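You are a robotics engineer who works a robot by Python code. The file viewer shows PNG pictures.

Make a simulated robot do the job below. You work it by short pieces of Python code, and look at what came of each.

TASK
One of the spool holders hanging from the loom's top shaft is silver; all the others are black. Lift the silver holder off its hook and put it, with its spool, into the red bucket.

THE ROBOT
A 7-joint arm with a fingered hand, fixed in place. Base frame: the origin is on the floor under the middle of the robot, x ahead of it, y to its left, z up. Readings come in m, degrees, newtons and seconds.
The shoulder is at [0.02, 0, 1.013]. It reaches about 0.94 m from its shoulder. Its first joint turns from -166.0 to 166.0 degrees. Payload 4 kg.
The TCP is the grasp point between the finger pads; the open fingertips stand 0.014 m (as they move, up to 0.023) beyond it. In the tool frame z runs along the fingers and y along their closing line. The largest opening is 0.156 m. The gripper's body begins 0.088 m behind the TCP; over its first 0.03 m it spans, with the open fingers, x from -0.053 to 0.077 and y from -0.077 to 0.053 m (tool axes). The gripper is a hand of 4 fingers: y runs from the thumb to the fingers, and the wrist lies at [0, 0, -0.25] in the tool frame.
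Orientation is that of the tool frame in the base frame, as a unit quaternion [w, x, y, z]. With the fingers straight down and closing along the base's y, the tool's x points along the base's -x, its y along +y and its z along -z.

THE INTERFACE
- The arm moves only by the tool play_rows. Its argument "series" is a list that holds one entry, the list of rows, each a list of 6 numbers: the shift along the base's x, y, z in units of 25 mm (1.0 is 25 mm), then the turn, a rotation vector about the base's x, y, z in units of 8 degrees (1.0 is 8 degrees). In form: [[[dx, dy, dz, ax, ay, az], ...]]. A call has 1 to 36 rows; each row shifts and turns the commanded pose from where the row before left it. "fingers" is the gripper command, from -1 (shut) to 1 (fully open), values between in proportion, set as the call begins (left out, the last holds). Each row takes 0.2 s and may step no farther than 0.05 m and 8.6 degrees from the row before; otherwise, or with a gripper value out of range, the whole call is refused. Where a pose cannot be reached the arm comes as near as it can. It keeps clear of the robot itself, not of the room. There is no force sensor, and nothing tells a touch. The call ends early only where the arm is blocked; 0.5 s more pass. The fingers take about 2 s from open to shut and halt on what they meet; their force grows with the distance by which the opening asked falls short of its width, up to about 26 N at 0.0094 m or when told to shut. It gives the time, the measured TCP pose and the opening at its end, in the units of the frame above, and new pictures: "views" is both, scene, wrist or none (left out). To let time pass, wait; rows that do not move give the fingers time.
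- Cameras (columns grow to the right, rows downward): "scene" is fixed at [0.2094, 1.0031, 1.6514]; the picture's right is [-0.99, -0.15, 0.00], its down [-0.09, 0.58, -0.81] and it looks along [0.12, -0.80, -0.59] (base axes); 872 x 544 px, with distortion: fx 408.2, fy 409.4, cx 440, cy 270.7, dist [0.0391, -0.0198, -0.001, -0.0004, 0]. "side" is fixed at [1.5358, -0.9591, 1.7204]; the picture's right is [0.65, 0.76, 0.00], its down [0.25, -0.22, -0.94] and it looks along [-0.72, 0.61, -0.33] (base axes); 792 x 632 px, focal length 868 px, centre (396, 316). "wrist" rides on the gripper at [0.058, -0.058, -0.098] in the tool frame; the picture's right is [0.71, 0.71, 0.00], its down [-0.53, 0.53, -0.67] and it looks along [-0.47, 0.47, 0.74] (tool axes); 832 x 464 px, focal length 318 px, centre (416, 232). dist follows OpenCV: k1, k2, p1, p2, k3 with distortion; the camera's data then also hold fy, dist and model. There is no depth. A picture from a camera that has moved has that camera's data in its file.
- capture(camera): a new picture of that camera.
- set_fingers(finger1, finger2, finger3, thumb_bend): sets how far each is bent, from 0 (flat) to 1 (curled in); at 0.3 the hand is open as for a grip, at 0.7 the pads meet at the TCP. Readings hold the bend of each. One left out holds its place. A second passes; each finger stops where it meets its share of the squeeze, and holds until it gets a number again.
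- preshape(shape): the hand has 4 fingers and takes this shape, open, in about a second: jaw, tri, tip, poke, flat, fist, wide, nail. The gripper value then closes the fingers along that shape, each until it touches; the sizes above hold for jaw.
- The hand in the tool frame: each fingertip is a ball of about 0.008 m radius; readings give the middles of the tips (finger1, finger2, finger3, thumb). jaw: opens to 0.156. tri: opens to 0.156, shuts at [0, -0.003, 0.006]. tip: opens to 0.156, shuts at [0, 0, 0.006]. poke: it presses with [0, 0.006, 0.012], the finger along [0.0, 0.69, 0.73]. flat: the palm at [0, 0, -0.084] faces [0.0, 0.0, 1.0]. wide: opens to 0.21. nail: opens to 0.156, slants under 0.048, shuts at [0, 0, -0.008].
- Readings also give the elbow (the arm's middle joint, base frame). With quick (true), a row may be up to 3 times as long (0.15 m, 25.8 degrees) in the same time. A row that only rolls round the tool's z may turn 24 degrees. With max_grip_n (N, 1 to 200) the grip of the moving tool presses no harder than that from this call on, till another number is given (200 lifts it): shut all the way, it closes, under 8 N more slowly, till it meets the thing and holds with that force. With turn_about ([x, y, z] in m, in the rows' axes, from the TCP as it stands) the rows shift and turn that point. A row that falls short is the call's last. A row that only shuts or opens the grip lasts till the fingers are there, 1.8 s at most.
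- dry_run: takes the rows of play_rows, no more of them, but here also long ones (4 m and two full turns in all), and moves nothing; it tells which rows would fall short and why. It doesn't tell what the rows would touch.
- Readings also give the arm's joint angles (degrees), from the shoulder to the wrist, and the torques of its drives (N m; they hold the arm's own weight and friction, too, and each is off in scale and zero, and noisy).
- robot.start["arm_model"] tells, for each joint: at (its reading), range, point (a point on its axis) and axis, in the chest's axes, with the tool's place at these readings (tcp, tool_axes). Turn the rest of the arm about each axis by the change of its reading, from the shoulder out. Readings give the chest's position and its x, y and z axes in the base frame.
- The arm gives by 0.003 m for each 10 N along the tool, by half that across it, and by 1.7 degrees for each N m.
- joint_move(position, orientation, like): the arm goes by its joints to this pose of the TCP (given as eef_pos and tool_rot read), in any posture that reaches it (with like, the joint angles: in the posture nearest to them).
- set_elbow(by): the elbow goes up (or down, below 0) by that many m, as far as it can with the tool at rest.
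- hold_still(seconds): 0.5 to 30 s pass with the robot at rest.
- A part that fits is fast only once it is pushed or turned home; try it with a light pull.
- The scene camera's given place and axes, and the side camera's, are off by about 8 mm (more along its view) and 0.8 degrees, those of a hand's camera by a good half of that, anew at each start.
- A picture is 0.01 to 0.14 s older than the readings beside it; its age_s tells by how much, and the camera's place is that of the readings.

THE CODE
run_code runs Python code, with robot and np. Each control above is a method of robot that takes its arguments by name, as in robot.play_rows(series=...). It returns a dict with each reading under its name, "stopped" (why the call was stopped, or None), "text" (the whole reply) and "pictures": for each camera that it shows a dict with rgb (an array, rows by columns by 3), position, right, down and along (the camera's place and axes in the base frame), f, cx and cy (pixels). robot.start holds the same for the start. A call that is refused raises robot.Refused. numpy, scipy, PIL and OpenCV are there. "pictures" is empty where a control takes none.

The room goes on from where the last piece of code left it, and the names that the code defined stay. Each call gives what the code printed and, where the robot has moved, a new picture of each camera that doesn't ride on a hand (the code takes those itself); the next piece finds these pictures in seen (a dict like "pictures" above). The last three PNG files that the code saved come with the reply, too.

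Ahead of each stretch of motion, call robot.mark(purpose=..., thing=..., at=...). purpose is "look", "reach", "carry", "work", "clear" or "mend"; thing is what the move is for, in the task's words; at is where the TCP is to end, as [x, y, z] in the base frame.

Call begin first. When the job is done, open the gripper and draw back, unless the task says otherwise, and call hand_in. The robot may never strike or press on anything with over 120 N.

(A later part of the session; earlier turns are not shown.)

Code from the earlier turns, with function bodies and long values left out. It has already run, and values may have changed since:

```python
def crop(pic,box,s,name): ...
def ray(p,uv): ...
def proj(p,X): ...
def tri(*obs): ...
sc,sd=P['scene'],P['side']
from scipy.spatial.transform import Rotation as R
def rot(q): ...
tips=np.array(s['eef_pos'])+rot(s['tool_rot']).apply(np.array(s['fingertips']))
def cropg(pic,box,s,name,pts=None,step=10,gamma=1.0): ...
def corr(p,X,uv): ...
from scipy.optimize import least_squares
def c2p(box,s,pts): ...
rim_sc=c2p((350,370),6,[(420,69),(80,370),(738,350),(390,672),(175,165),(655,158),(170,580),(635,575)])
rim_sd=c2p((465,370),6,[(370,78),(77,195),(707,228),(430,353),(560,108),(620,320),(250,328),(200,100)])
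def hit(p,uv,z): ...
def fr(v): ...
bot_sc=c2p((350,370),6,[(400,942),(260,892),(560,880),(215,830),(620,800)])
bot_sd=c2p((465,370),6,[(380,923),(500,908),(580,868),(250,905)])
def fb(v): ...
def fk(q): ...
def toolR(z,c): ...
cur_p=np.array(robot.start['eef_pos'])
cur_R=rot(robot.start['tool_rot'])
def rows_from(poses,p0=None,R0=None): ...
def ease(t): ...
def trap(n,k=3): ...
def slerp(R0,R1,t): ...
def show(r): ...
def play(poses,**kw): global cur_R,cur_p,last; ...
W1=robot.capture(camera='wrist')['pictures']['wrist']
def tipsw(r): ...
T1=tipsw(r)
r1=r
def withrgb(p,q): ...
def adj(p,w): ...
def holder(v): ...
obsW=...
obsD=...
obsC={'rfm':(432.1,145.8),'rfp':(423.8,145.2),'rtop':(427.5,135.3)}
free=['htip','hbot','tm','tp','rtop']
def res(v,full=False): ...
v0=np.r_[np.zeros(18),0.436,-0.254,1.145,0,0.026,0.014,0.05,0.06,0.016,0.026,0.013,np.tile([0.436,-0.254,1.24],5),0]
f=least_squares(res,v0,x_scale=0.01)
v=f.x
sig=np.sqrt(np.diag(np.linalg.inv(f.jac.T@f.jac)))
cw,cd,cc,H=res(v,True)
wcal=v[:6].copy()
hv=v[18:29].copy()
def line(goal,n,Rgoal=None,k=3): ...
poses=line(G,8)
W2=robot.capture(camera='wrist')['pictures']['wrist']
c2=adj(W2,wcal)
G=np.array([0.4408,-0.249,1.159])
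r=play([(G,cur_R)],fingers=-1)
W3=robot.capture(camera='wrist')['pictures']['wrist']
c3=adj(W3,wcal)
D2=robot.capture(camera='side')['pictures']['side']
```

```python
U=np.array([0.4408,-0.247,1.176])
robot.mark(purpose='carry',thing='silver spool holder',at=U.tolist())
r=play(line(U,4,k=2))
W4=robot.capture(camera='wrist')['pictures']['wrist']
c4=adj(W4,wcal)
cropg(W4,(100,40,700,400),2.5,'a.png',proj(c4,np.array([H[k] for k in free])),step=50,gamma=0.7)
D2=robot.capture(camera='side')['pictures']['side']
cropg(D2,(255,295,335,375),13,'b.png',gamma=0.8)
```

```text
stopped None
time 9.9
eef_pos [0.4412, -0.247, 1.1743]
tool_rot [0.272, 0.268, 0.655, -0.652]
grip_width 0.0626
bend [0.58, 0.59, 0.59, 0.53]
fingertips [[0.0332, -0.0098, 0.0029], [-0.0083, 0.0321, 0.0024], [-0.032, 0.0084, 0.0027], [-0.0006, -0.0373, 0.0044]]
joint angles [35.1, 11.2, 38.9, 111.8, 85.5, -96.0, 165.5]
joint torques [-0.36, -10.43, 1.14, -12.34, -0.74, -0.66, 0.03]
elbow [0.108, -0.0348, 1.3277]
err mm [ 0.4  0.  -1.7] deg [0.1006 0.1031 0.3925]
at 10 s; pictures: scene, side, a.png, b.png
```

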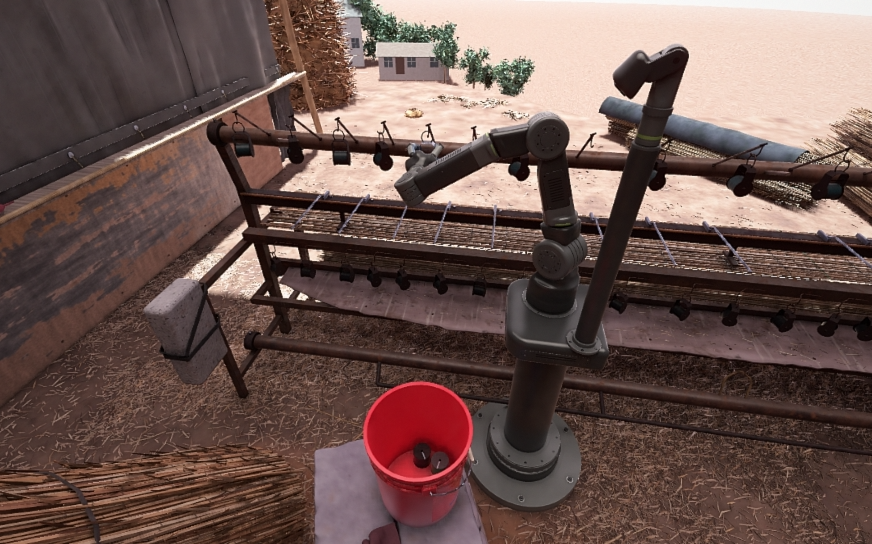

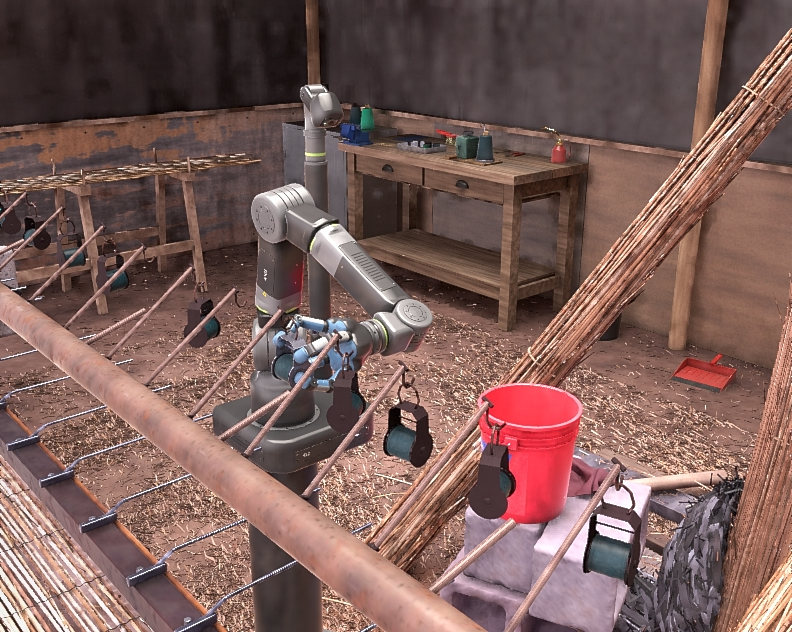

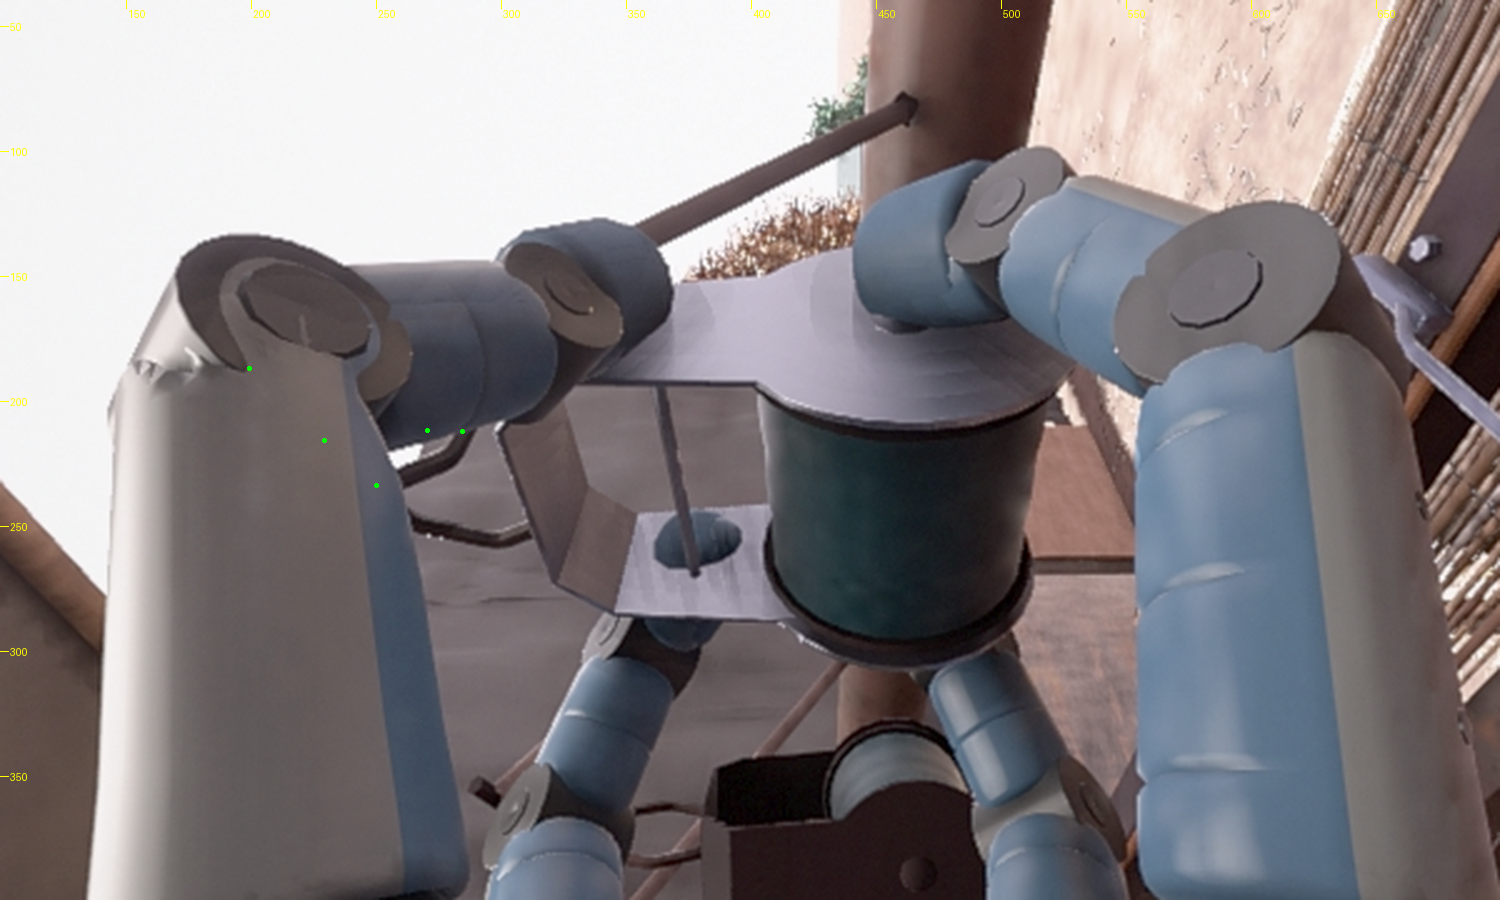

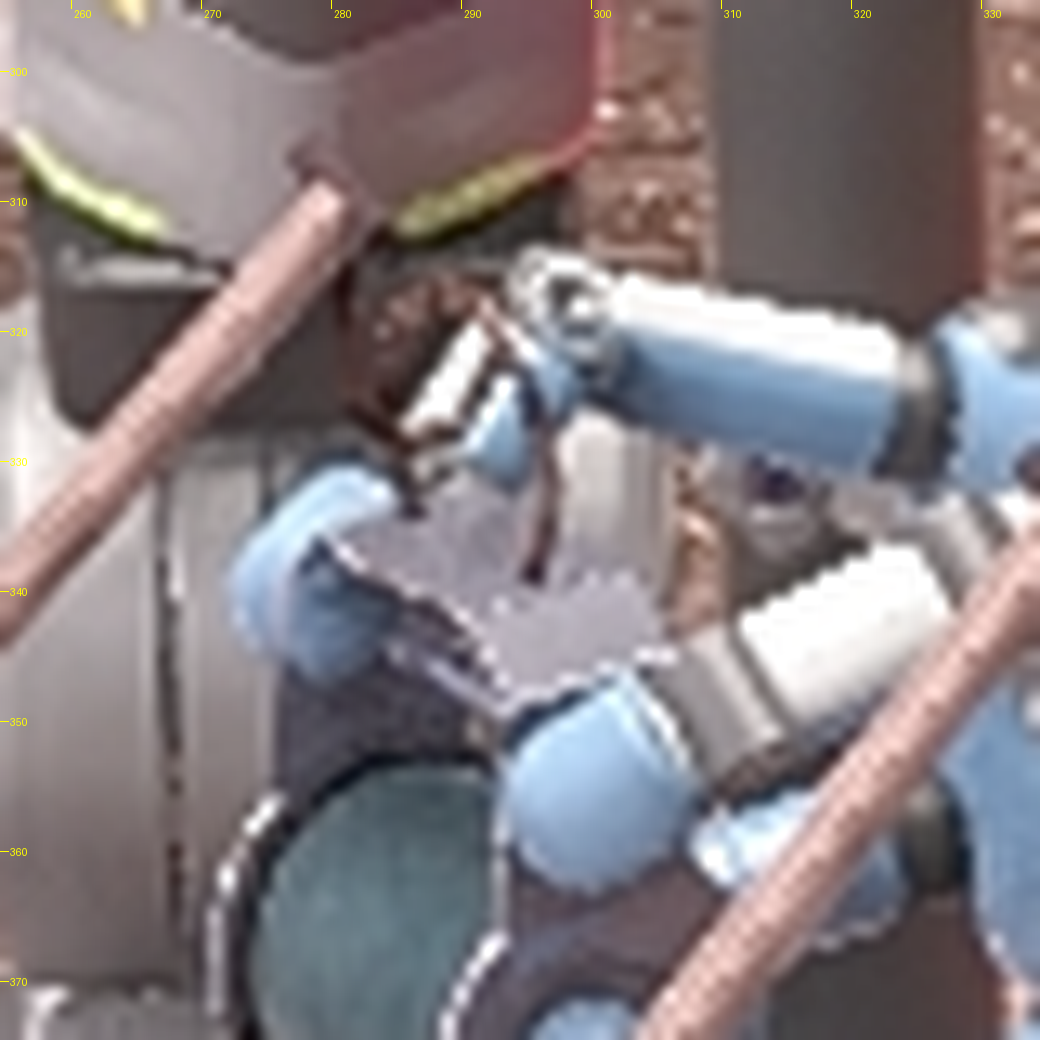

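```python
O=np.array([0.4408,-0.195,1.181])
robot.mark(purpose='carry',thing='silver spool holder',at=O.tolist())
poses=[(np.array([0.4408,y,z]),cur_R) for y,z in [(-0.244,1.179),(-0.238,1.180),(-0.230,1.181),(-0.219,1.181),(-0.206,1.181),(-0.195,1.181)]]
r=play(poses)
W5=robot.capture(camera='wrist')['pictures']['wrist'];r5=r
cropg(W5,(100,40,700,400),2.5,'a.png',step=50,gamma=0.7)
D2=robot.capture(camera='side')['pictures']['side']
cropg(D2,(255,290,375,400),9,'b.png',gamma=0.8)
```

```text
stopped None
time 11.5
eef_pos [0.4422, -0.1933, 1.1795]
tool_rot [-0.27, -0.272, -0.653, 0.653]
grip_width 0.0629
bend [0.58, 0.59, 0.59, 0.53]
fingertips [[0.0332, -0.0098, 0.0029], [-0.0083, 0.0321, 0.0024], [-0.032, 0.0084, 0.0027], [-0.0006, -0.0373, 0.0044]]
joint angles [29.9, 12.1, 41.2, 110.3, 88.5, -103.2, 165.0]
joint torques [-0.79, -9.24, 1.17, -12.62, -0.64, -0.79, -0.03]
elbow [0.1181, -0.0243, 1.3256]
err mm [ 1.4  1.7 -1.5] deg [ 0.062  -0.0776 -0.1497]
at 11 s; pictures: scene, side, a.png, b.png
```

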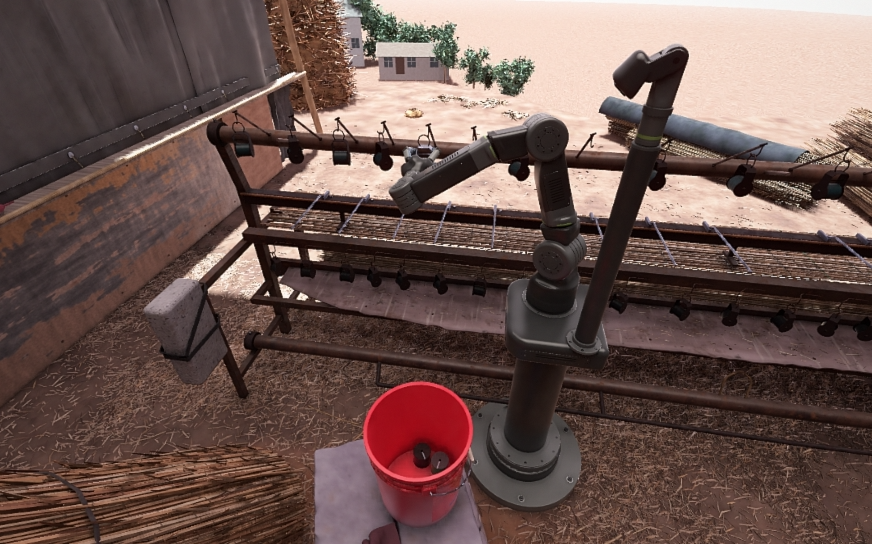

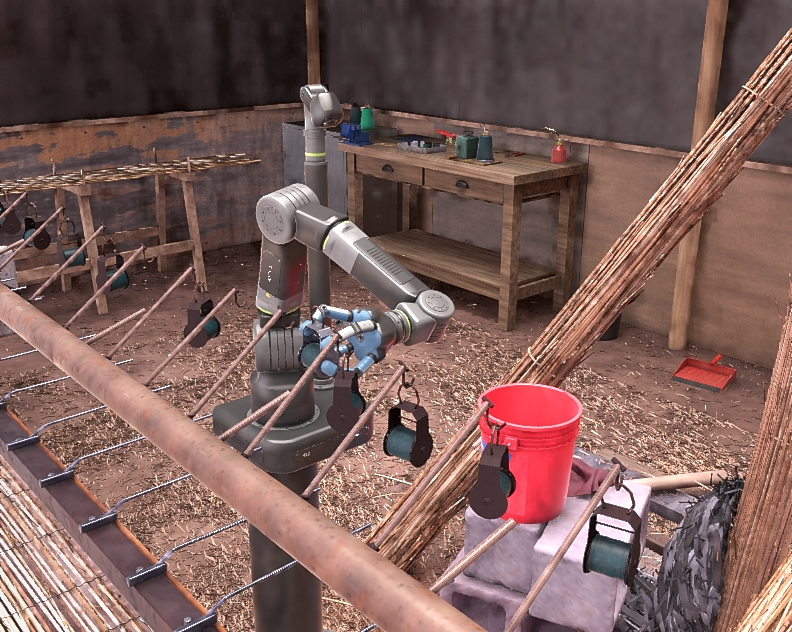

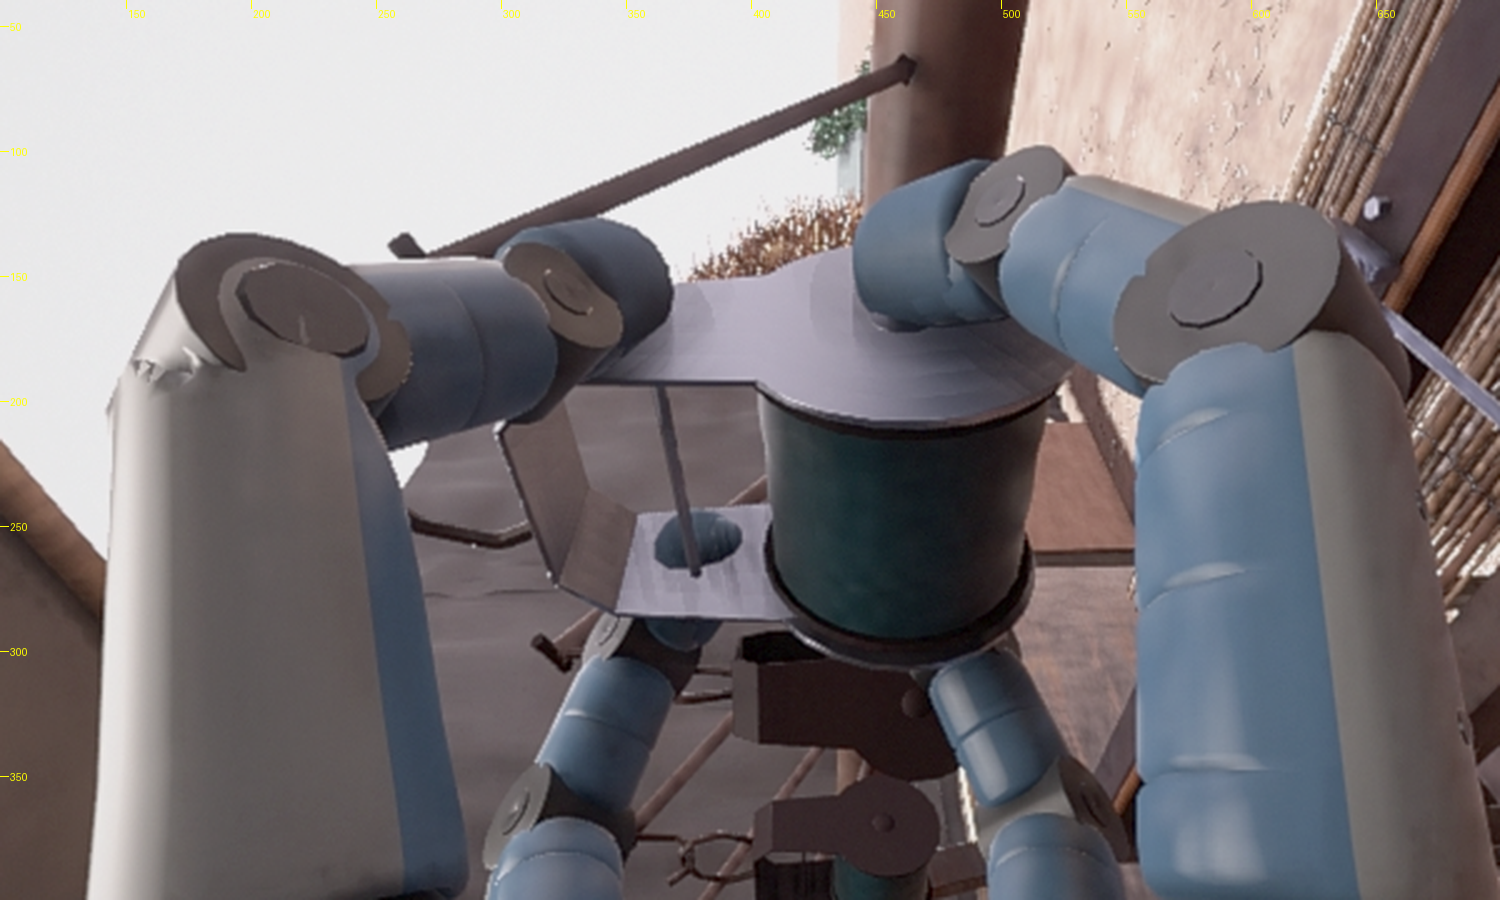

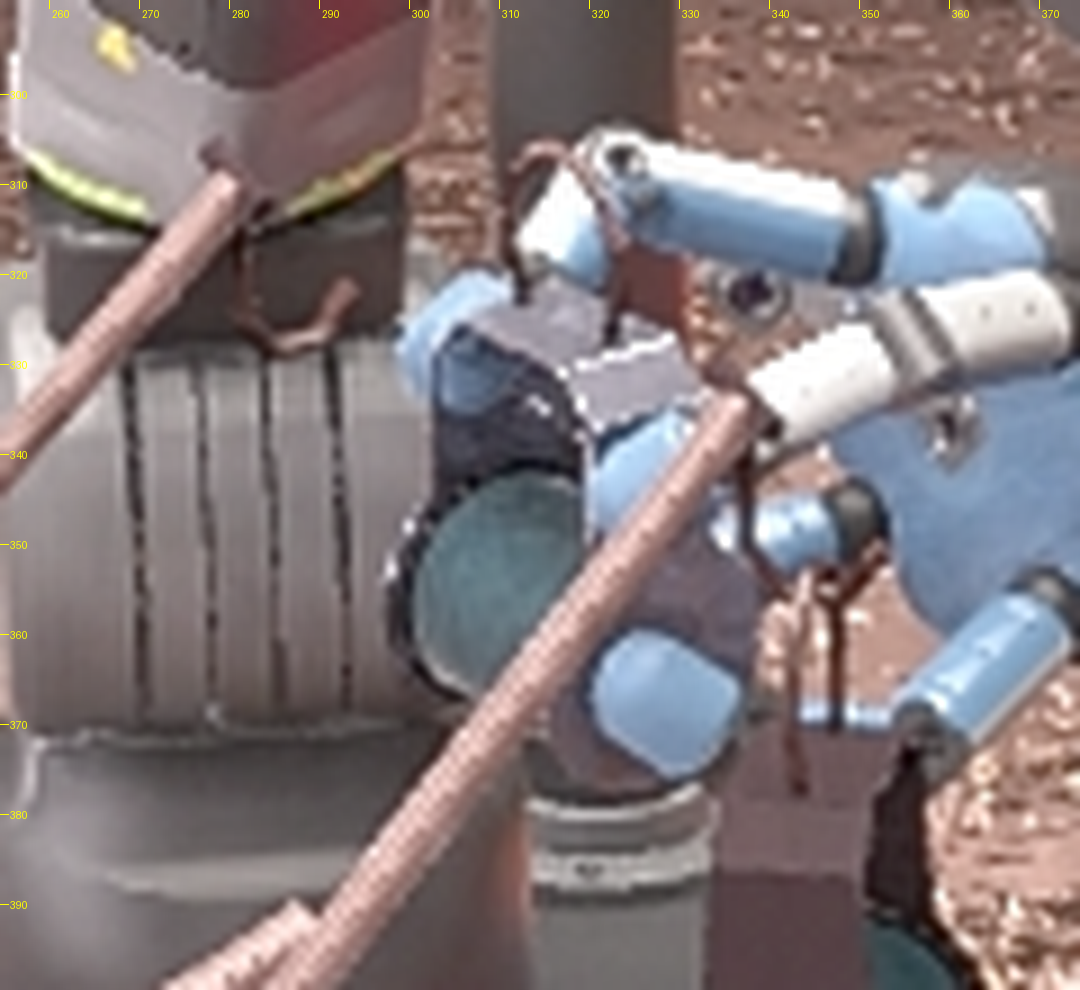

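```python
def fitb(cs):
    def fr(v):
        out=[]
        for p,L in zip(cs,(rim_sc,rim_sd)):
            for uv in L: out.append(np.linalg.norm(hit(p,uv,v[2])[:2]-v[:2])-v[3])
        for p,L in zip(cs,(bot_sc,bot_sd)):
            for uv in L: out.append(np.linalg.norm(hit(p,uv,v[4])[:2]-v[:2])-v[5])
        return out
    r=least_squares(fr,[0.33,0.49,0.83,0.12,0.58,0.1]);print(r.x,'\n',r.fun);return r.x
B=fitb((cc,cd))
for z in (B[4]+0.05,B[4]+0.06): print('spools',hit(cc,(421.3,450.3),z),hit(cc,(439.5,459.7),z))
print('spool base',hit(cc,(421.3,467.3),B[4]+0.006), 'top near edge',hit(cc,(421.3,458.5),B[4]+0.055))
print('inner floor',[hit(cc,uv,B[4]+0.006) for uv in c2p((350,370),6,[(232,585),(290,515),(370,478)])])
u=np.array([0.35,0.937,0]);vv=np.array([0.937,-0.35,0])
Rb=toolR([0,0,-1],-u)
hov=np.array([B[0],B[1],0.93])+0.03*u-0.015*vv
print(hov,np.degrees((Rb*cur_R.inv()).magnitude()))
poses=line(hov,26,Rb,k=5)
rows=np.array(rows_from(poses));print(np.linalg.norm(rows[:,:3],axis=1).max()*0.025,np.linalg.norm(rows[:,3:],axis=1).max()*8)
for p,Rr in poses[::3]: print(p,Rr.apply([0,0,1]),p+Rr.apply([0,0,-0.25]))
print(robot.dry_run(series=[rows_from(poses+[(hov-[0,0,0.33],Rb)])])['text'])
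```

```text
[0.3319 0.4775 0.8329 0.1217 0.5717 0.0979] 
 [-0.0011 -0.0016  0.0003  0.0014 -0.0013  0.0006 -0.0015 -0.0002  0.0018
  0.001  -0.0013  0.0016  0.0028 -0.0023  0.0021 -0.0022 -0.0003  0.0027
 -0.0024  0.0019 -0.0024 -0.0011 -0.0013  0.0009  0.0022]
spools [0.3395 0.4135 0.6217] [0.2878 0.431  0.6217]
spools [0.3382 0.4192 0.6317] [0.287  0.4366 0.6317]
spool base [0.3359 0.4351 0.5777] top near edge [0.3345 0.4382 0.6267]
inner floor [array([0.4233, 0.4484, 0.5777]), array([0.4056, 0.4129, 0.5777]), array([0.3735, 0.3898, 0.5777])]
[0.3284 0.5108 0.93  ] 108.96806037691957
0.034432614251784364 4.953093653496361
[ 0.4398 -0.1886  1.1787] [ 0.0085 -0.9999 -0.0124] [0.4377 0.0614 1.1818]
[ 0.4306 -0.1308  1.1582] [ 0.0799 -0.9887 -0.1264] [0.4106 0.1164 1.1898]
[ 0.4153 -0.0346  1.124 ] [ 0.175  -0.9306 -0.3215] [0.3715 0.1981 1.2043]
[0.3999 0.0617 1.0897] [ 0.2347 -0.8266 -0.5115] [0.3413 0.2683 1.2176]
[0.3846 0.1579 1.0555] [ 0.255  -0.6837 -0.6837] [0.3208 0.3288 1.2264]
[0.3693 0.2542 1.0213] [ 0.2347 -0.5115 -0.8266] [0.3106 0.382  1.2279]
[0.3539 0.3504 0.987 ] [ 0.175  -0.3215 -0.9306] [0.3102 0.4308 1.2197]
[0.3386 0.4467 0.9528] [ 0.0799 -0.1264 -0.9887] [0.3186 0.4783 1.2   ]
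[0.3294 0.5044 0.9323] [ 0.0085 -0.0124 -0.9999] [0.3273 0.5075 1.1823]
every row is in reach
fingertips at the last pose, as now bent (base frame): [[0.303, 0.488, 0.596], [0.323, 0.543, 0.596], [0.355, 0.531, 0.596], [0.344, 0.477, 0.595]]
at 11 s; pictures: scene, side
```

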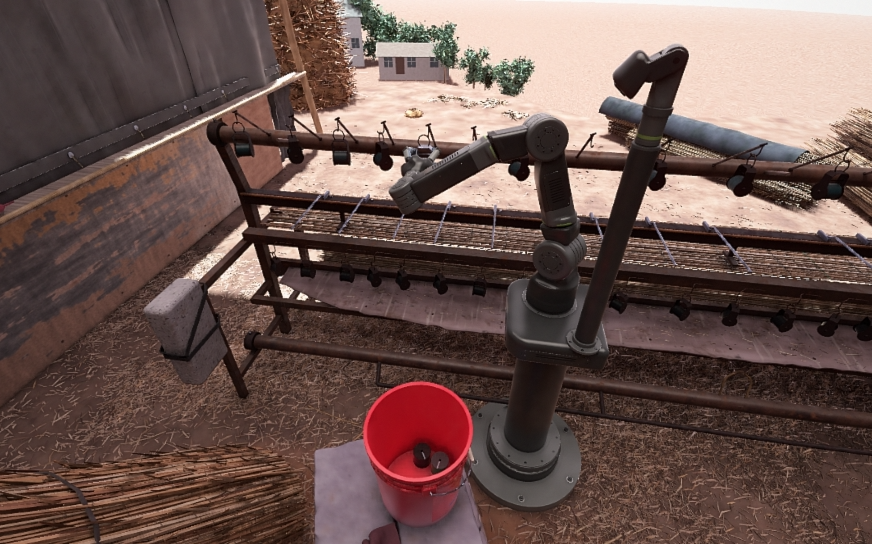

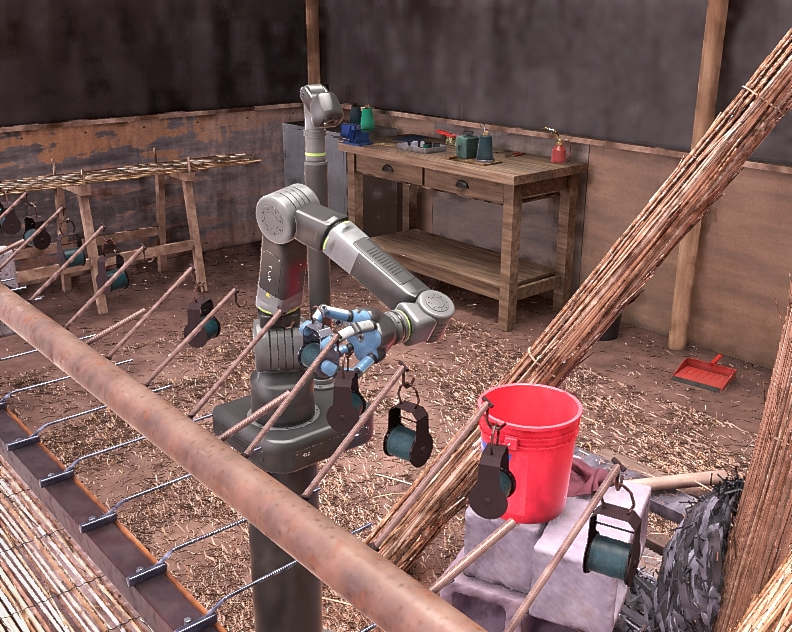

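```python
def inplane(cam,uv,rr,axis):
    p=np.array(rr['eef_pos']);Rr=rot(rr['tool_rot']);n=Rr.apply(axis)
    o,d=ray(cam,uv);X=o+d*((p-o)@n)/(d@n)
    return Rr.inv().apply(X-p)
for nm,uv in dict(tip=(314.5,309.3),dip=(325.5,307.5),pip=(343.5,309),mcp=(369,317)).items(): print('open',nm,inplane(cd,uv,r1,[1,0,0]))
for nm,uv in dict(dip=(314,319),pip=(323.6,307.1),mcp=(351,315.3)).items(): print('shut',nm,inplane(cd,uv,r5,[1,0,0]))
r2={'eef_pos':[0.4405, -0.2434, 1.1584],'tool_rot':[0.272, 0.27, 0.653, -0.653]}
for nm,uv in zip(['dip','pip','mcp'],c2p((240,290),8,[(365,340),(488,258),(700,350)])): print('0.11',nm,inplane(cd,uv,r2,[1,0,0]))
# camera housing corners from start picture, in the diagonal plane
for uv in [(323,331),(332,323),(333,339),(338,332)]: 
    X=inplane(cd,uv,robot.start,[0.7071,0.7071,0]);print('cam',X,np.hypot(X[0],X[1]))
# holder in tool frame
c5=adj(W5,wcal)
o5=dict(zip(['bsp','fsp','ftp','ftm','cm'],c2p((100,40),2.5,[(637,514),(615,615),(555,583),(500,428),(903,318)])))
def rh(w):
    Rr=R.from_rotvec(w[3:]);H0=holder(np.r_[0,0,0,0,hv[4:]])
    return np.r_[np.concatenate([proj(c5,w[:3]+Rr.apply(H0[k]))[0]-uv for k,uv in o5.items()]),w[3:]/0.1]
f=least_squares(rh,[0.441,-0.197,1.163,0,0,0],x_scale=0.01);print(f.x,np.degrees(f.x[3:]),f.fun)
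print('spool centre - TCP',f.x[:3]-np.array(r5['eef_pos']))
```

```text
open tip [-0.     -0.0869  0.0063]
open dip [-0.     -0.085  -0.0159]
open pip [ 0.     -0.0736 -0.0486]
open mcp [-0.     -0.0465 -0.0899]
shut dip [-0.     -0.0544 -0.0164]
shut pip [-0.     -0.0708 -0.0448]
shut mcp [-0.     -0.0433 -0.088 ]
0.11 dip [ 0.     -0.0654 -0.0148]
0.11 pip [ 0.     -0.0759 -0.0509]
0.11 mcp [ 0.     -0.0432 -0.0882]
cam [ 0.0779 -0.0779 -0.1138] 0.11023290719221261
cam [ 0.0672 -0.0672 -0.1283] 0.09503962602595034
cam [ 0.0665 -0.0665 -0.1003] 0.09401690222697136
cam [ 0.0604 -0.0604 -0.1129] 0.0854877992098982
[ 0.4424 -0.1993  1.1639  0.0032  0.0396  0.0096] [0.1851 2.269  0.5482] [-0.5052  1.7939  0.8093 -1.8105 -0.1813 -0.4535 -0.6373  0.4479  0.5054
  0.1112  0.0323  0.396   0.0957]
spool centre - TCP [ 0.0002 -0.006  -0.0156]
at 11 s; pictures: none, as the robot has not moved
```

```python
cdir=np.array([1,-1,0])/np.sqrt(2); updir=np.array([-1,-1,0])/np.sqrt(2); ez=np.array([0,0,1.])
def hand_pts(open_):
    pts=[]
    E=[np.array(e,float) for e in ([1,0,0],[0,1,0],[-1,0,0],[0,-1,0])]
    for e,t in zip(E,np.array(r5['fingertips'])):
        lat=t-e*(t@e)-ez*t[2]
        if open_: ch=[0.044*e-0.088*ez,0.074*e-0.049*ez,0.060*e-0.015*ez,0.053*e+0.006*ez]
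        else:
            dr=(t@e)-0.037
            ch=[0.044*e-0.088*ez,0.071*e-0.045*ez+0.45*lat,(0.054+0.5*dr)*e-0.016*ez+0.8*lat,t]
        for a,b in zip(ch[:-1],ch[1:]):
            for s_ in np.linspace(0,1,4): pts.append(np.r_[a+(b-a)*s_,0.010])
    for s_ in (-0.014,0.014):
        pts.append(np.r_[0.109*cdir-0.114*ez+s_*updir,0.001]);pts.append(np.r_[0.094*cdir-0.1*ez+s_*updir,0.001])
    return pts
hc=-0.0156*updir+0.006*ez
def holder_pts():
    pts=[]
    for sgn in (-1,1):
        for a in np.linspace(0,2*np.pi,12,endpoint=False): pts.append(np.r_[hc+sgn*0.0245*cdir+0.0245*(np.cos(a)*updir+np.sin(a)*ez),0])
        for l in (0.03,0.05): pts.append(np.r_[hc+sgn*0.0245*cdir+l*updir,0])
        pts.append(np.r_[hc+sgn*0.012*cdir+0.088*updir,0.002])
    pts.append(np.r_[hc+0.093*updir,0.002])
    return pts
HP=np.array(holder_pts());AP=np.array(hand_pts(False)+hand_pts(True)+holder_pts())
BK=dict(c=B[:2].copy(),zf=0.5777,rf=0.096,zr=0.833,rr=0.114,sp=np.array([[0.3395,0.413],[0.2878,0.4305]]),zs=0.622)
def clear(xy,Rr,gap=0.0,detail=False):
    z=BK['zf']+gap-(Rr.apply(HP[:,:3])[:,2]).min()
    X=np.r_[xy,z]+Rr.apply(AP[:,:3]);rad=AP[:,3]
    wall=BK['rf']+(BK['rr']-BK['rf'])*(X[:,2]-BK['zf'])/(BK['zr']-BK['zf'])-np.linalg.norm(X[:,:2]-BK['c'],axis=1)-rad
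    sp=[]
    for s_ in BK['sp']:
        dr=np.linalg.norm(X[:,:2]-s_,axis=1)-0.0235;dz=X[:,2]-BK['zs']
        sp.append(np.where((dr>0)&(dz>0),np.hypot(dr,dz),np.maximum(dr,dz))-rad)
    sp=np.min(sp,0)
    if detail: return z,wall.min(),wall.argmin(),sp.min(),sp.argmin()
    return min(wall.min(),sp.min())
from scipy.optimize import minimize
def mkR(az,t=(0,0)): return R.from_rotvec(np.radians([t[0],t[1],0]))*toolR([0,0,-1],[np.cos(np.radians(az)),np.sin(np.radians(az)),0])
for az in range(-180,180,15):
    o=minimize(lambda w:-clear(w,mkR(az)),B[:2]+[0.003,0.008],method='Nelder-Mead',options=dict(initial_simplex=B[:2]+np.array([[0,0],[0.01,0],[0,0.01]]),xatol=1e-4,fatol=1e-5))
    o2=minimize(lambda w:-clear(w[:2],mkR(az,w[2:]*500))+0.0002*np.linalg.norm(w[2:]*500),np.r_[o.x,0,0],method='Nelder-Mead',options=dict(initial_simplex=np.r_[o.x,0,0]+np.r_[np.zeros((1,4)),np.eye(4)*0.008],xatol=1e-4,fatol=1e-5))
    print(az,o.x-B[:2],round(-o.fun*1000,1),'| tilt',o2.x[:2]-B[:2],o2.x[2:]*500,round(clear(o2.x[:2],mkR(az,o2.x[2:]*500))*1000,1))
```

```text
-180 [ 0.0239 -0.01  ] -7.1 | tilt [ 0.023  -0.0105] [-0.8911  0.5786] -6.7
-165 [ 0.0089 -0.008 ] -6.9 | tilt [ 0.0089 -0.008 ] [-0.0201  0.0066] -6.9
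-150 [0.0028 0.0186] -1.1 | tilt [0.0028 0.0187] [ 0.0882 -0.0786] -1.1
-135 [-0.0103  0.0201] -3.0 | tilt [-0.0139  0.0192] [0.3099 2.5481] -2.0
-120 [0.0116 0.0201] -0.4 | tilt [0.0149 0.0247] [ 8.0618 -7.4208] 2.9
-105 [0.0054 0.02  ] 1.8 | tilt [0.0073 0.0224] [ 4.1834 -2.3608] 3.3
-90 [-0.      0.0261] -2.7 | tilt [0.0041 0.0304] [ 6.4736 -3.7133] -0.7
-75 [0.0158 0.0135] -2.3 | tilt [0.0166 0.0145] [ 0.9282 -1.5712] -1.8
-60 [0.0028 0.0186] -1.1 | tilt [0.0028 0.0188] [ 0.1973 -0.0053] -1.1
-45 [-0.0134  0.0188] -2.1 | tilt [-0.0134  0.0188] [0.0858 0.0024] -2.1
-30 [0.0042 0.0216] -2.8 | tilt [0.0042 0.0216] [-0.0335 -0.0229] -2.7
-15 [-0.0045  0.0166] 0.8 | tilt [-0.0022  0.0173] [ 1.6323 -1.6321] 2.0
0 [-0.008   0.0231] -5.0 | tilt [-0.0105  0.0222] [0.1387 2.0929] -4.4
15 [ 0.0064 -0.0044] -10.6 | tilt [ 0.0105 -0.0064] [-3.1672 -3.5413] -7.6
30 [-0.0001  0.0047] -7.6 | tilt [-0.0005  0.0038] [-0.1952  0.272 ] -7.4
45 [-0.0131  0.0115] -7.1 | tilt [-0.0103  0.0203] [ 4.8054 -3.175 ] -3.4
60 [0.0119 0.0001] -12.3 | tilt [0.033  0.0116] [  7.717  -16.2719] 1.8
75 [-0.0016  0.0049] -9.4 | tilt [0.0039 0.0307] [24.1977  6.5054] 5.5
90 [ 0.0242 -0.0032] -7.3 | tilt [ 0.0241 -0.    ] [3.7163 3.4272] -5.2
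105 [0.012  0.0034] -7.2 | tilt [0.0137 0.004 ] [0.7798 3.0009] -6.1
120 [-0.0051 -0.0002] -7.9 | tilt [-0.0051 -0.0002] [0. 0.] -7.9
135 [-0.0212 -0.0218] -12.1 | tilt [-0.0244 -0.0137] [1.8149 3.9552] -8.8
150 [ 0.0186 -0.0058] -7.6 | tilt [ 0.0193 -0.0071] [-0.0425  0.6155] -7.4
165 [-0.0019  0.0055] -8.6 | tilt [-0.0027  0.0061] [-0.3154  1.0384] -7.8
at 11 s; pictures: none, as the robot has not moved
```

```python
Rb=mkR(-108)
hov=np.r_[B[:2]+[0.0055,0.018],0.92]
poses=line(hov,26,Rb,k=5)
print(robot.dry_run(series=[rows_from(poses+[(np.r_[hov[:2],0.605],Rb)])])['text'])
robot.mark(purpose='carry',thing='silver spool holder',at=[float(hov[0]),float(hov[1]),0.61])
r=play(poses);r6=r
W6=robot.capture(camera='wrist')['pictures']['wrist']
C6=robot.capture(camera='scene')['pictures']['scene']
D6=robot.capture(camera='side')['pictures']['side']
c6=adj(W6,wcal)
def circ(c,z,r_,n=48): a=np.linspace(0,2*np.pi,n,endpoint=False);return np.stack([c[0]+r_*np.cos(a),c[1]+r_*np.sin(a),np.full(n,z)],1)
CI=np.r_[circ(BK['c'],BK['zr'],B[3]),circ(BK['c'],BK['zf'],BK['rf'])]
cropg(W6,(0,0,832,464),1.8,'a.png',proj(c6,CI),step=50,gamma=0.8)
cropg(C6,(330,290,510,540),5,'b.png',proj(cc,tipsw(r)),gamma=0.7)
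cropg(D6,(460,280,610,450),6,'c.png',proj(cd,tipsw(r)))
```

```text
every row is in reach
fingertips at the last pose, as now bent (base frame): [[0.313, 0.472, 0.6], [0.33, 0.528, 0.6], [0.363, 0.517, 0.6], [0.355, 0.463, 0.599]]
stopped None
time 17.2
eef_pos [0.3373, 0.4954, 0.9181]
tool_rot [0.001, -0.235, 0.972, -0.001]
grip_width 0.0625
bend [0.58, 0.59, 0.59, 0.53]
fingertips [[0.0327, -0.0099, 0.0045], [-0.0062, 0.0321, 0.0024], [-0.0307, 0.0089, 0.0025], [-0.0006, -0.0373, 0.0044]]
joint angles [-22.1, 56.6, 68.4, 69.9, 128.6, -84.5, 146.2]
joint torques [-0.27, -17.57, 8.72, -9.53, 0.18, -0.18, 0.16]
elbow [0.266, 0.1352, 1.1811]
err mm [-0.1424 -0.0694 -1.9   ] deg [-0.0847 -0.1382  0.1831]
at 17 s; pictures: scene, side, a.png, b.png, c.png
```

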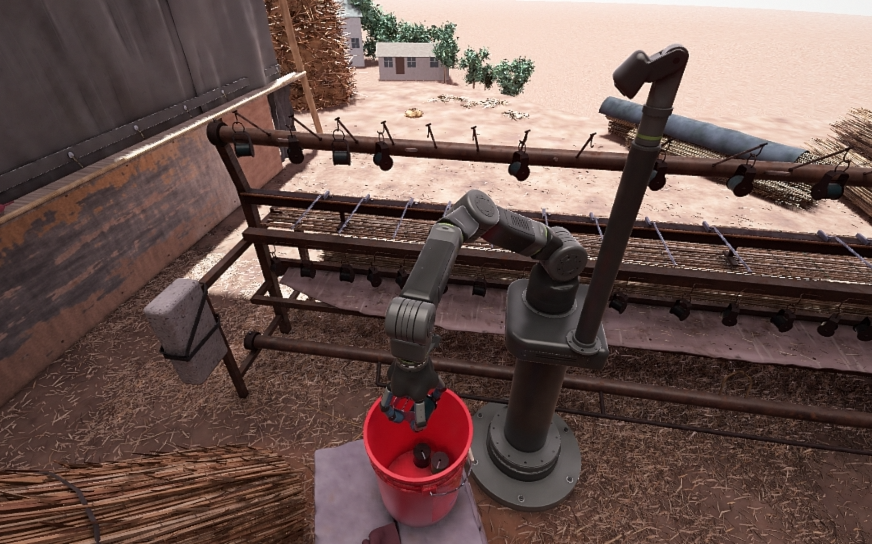

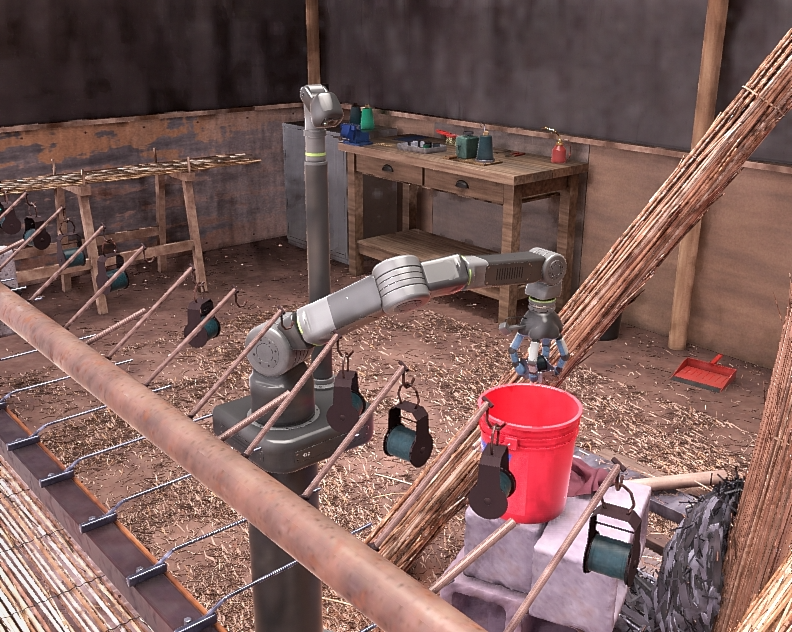

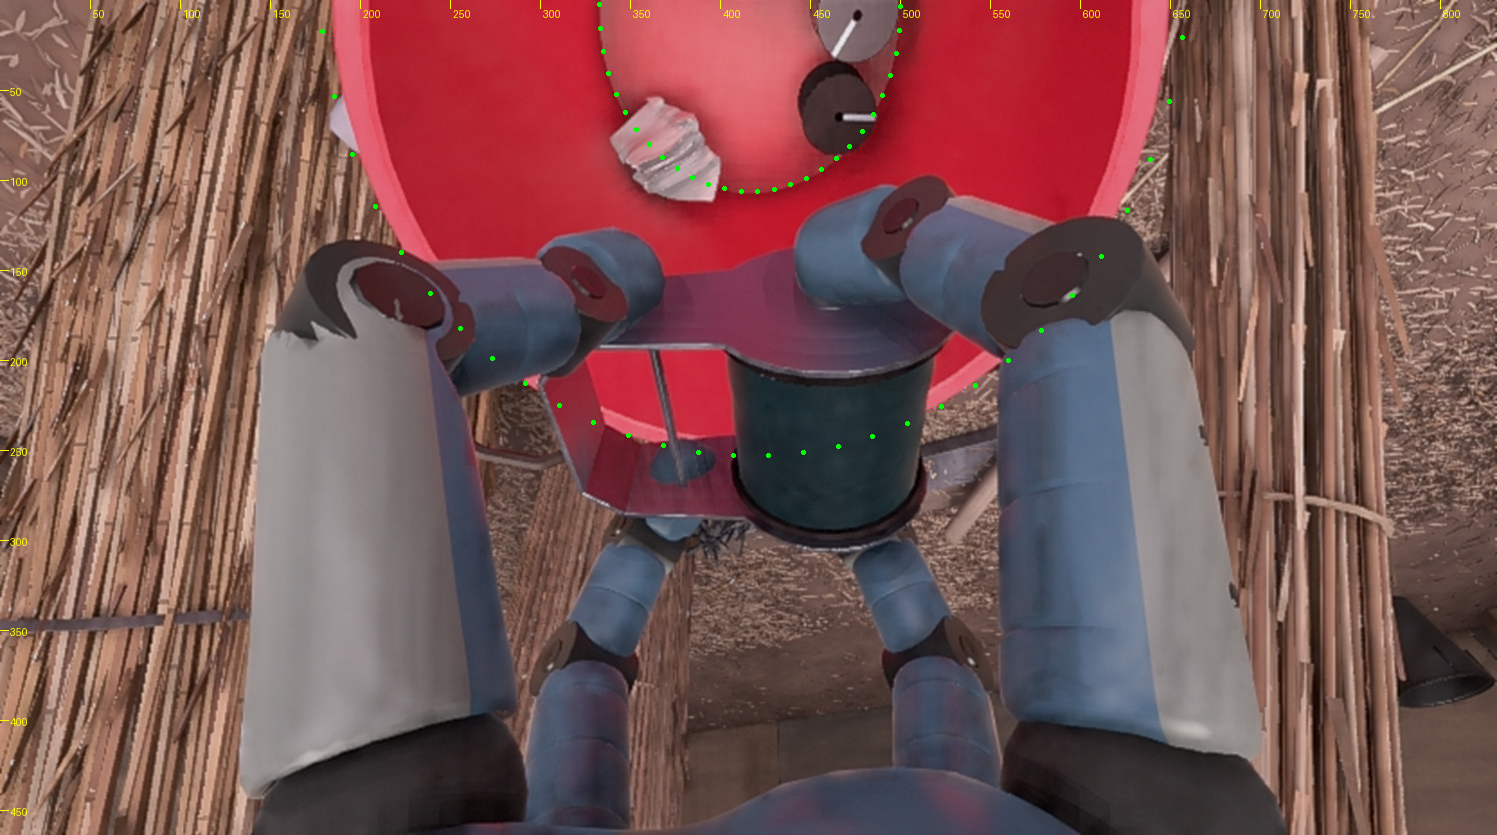

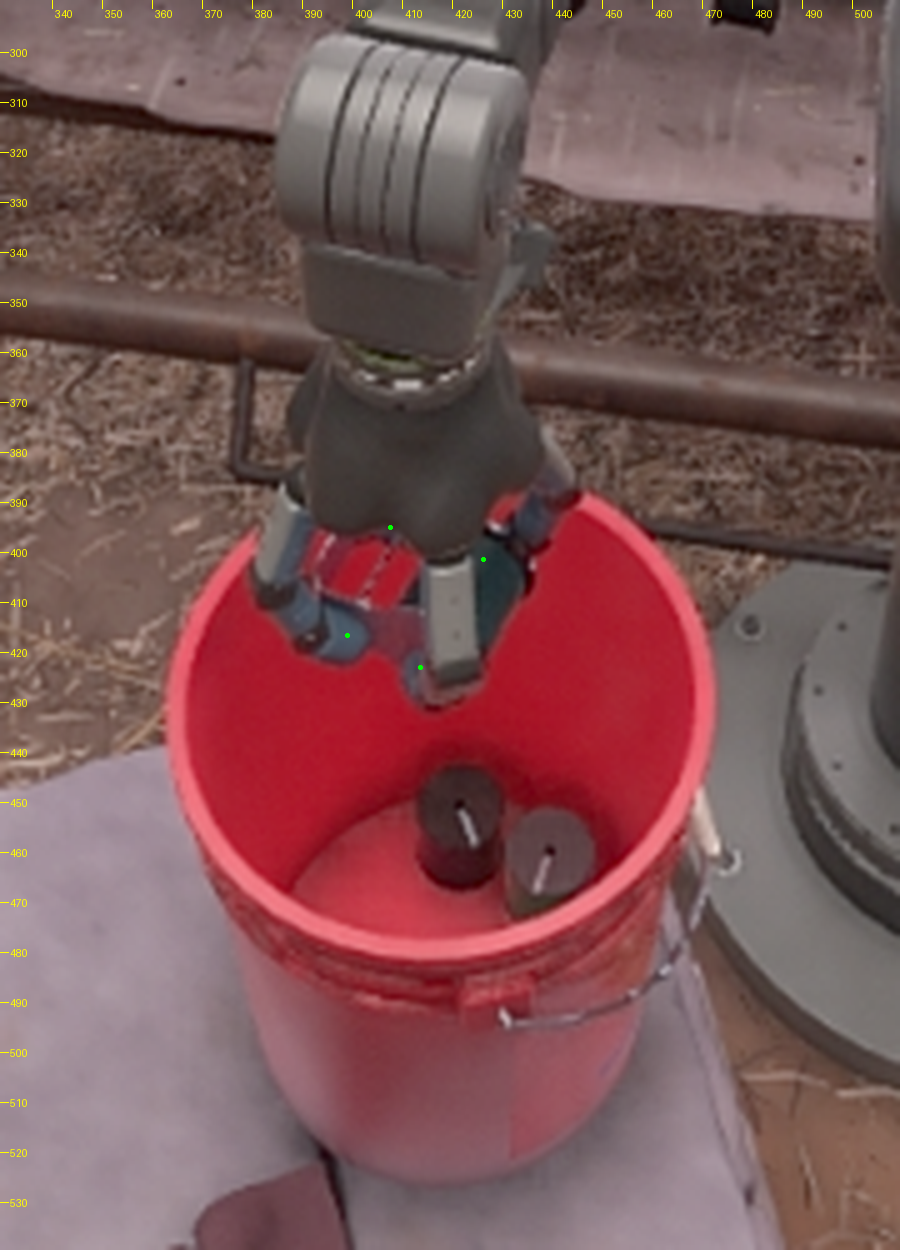

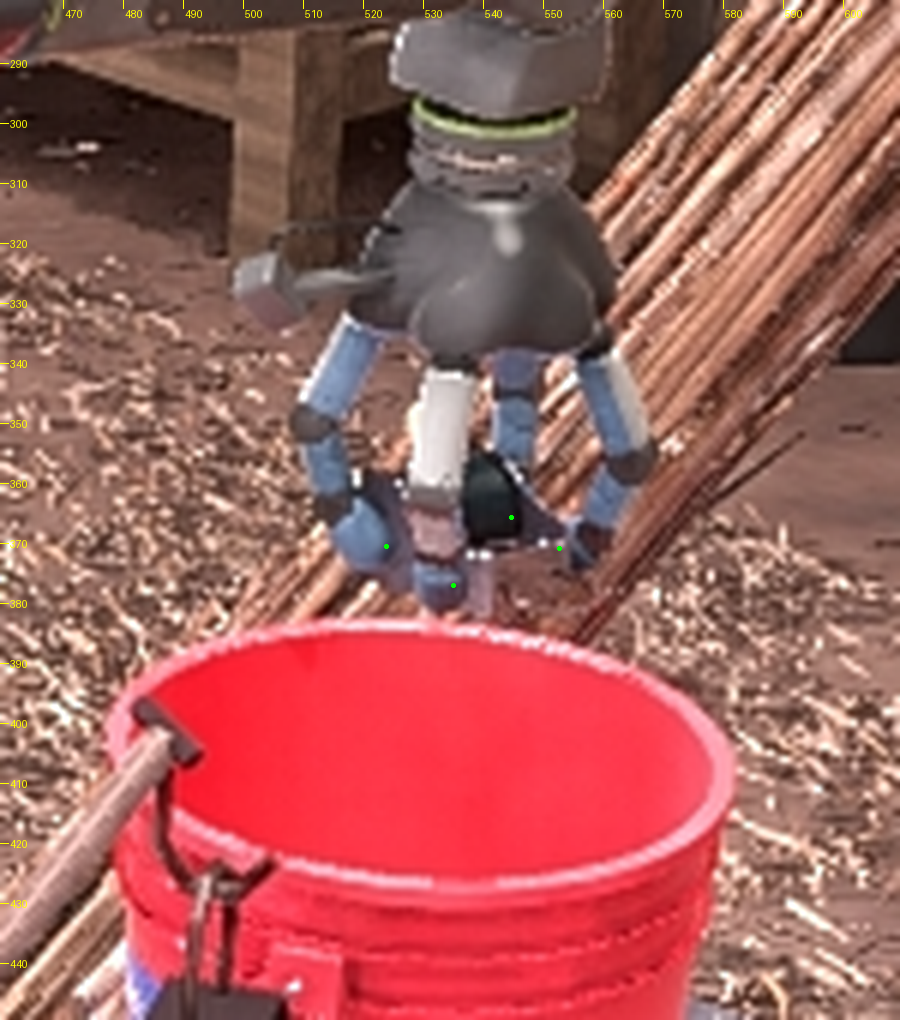

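```python
cropg(W6,(310,0,520,130),7,'a.png',proj(c6,CI),step=10,gamma=0.8)
for z in (0.615,0.622,0.63): print(z,hit(c6,(465.5,64.8),z)[:2]-BK['c'],hit(c6,(475.8,8.3),z)[:2]-BK['c'])
print('known spools in wrist',proj(c6,np.c_[BK['sp'],[0.622,0.622]]))
for uv in [(339,76),(362,54),(386,65),(400,90),(396,111),(372,110),(350,97)]: print('rag',hit(c6,uv,0.59)[:2]-BK['c'],hit(c6,uv,0.61)[:2]-BK['c'])
for uv in [(185,0),(186,30),(196,83),(208,115),(222,140),(648,0),(646,45),(632,100)]: print('rim',np.linalg.norm(hit(c6,uv,0.833)[:2]-BK['c']))
cropg(W6,(150,0,700,280),2.8,'b.png',step=20,gamma=0.8)
cropg(C6,(375,430,470,490),14,'c.png',gamma=0.6)
```

```text
0.615 [-0.0424  0.0517] [-0.0642  0.0025]
0.622 [-0.042   0.0497] [-0.0634  0.0014]
0.63 [-0.0415  0.0474] [-0.0625  0.0001]
known spools in wrist [[387.1306 -43.6632]
 [445.4216 -43.2217]]
rag [0.1087 0.0214] [0.1027 0.0175]
rag [0.0711 0.008 ] [0.0669 0.0048]
rag [0.0484 0.0283] [0.0452 0.024 ]
rag [0.0423 0.0612] [0.0394 0.0554]
rag [0.0567 0.0848] [0.0532 0.0779]
rag [0.0867 0.0734] [0.0817 0.067 ]
rag [0.107  0.0488] [0.1011 0.0436]
rim 0.11840835123698938
rim 0.11928418245364354
rim 0.12098149335539071
rim 0.12191887812432153
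rim 0.1220282451519424
rim 0.1170356903363771
rim 0.11875104943281373
rim 0.12066894548645825
at 17 s; pictures: a.png, b.png, c.png
```

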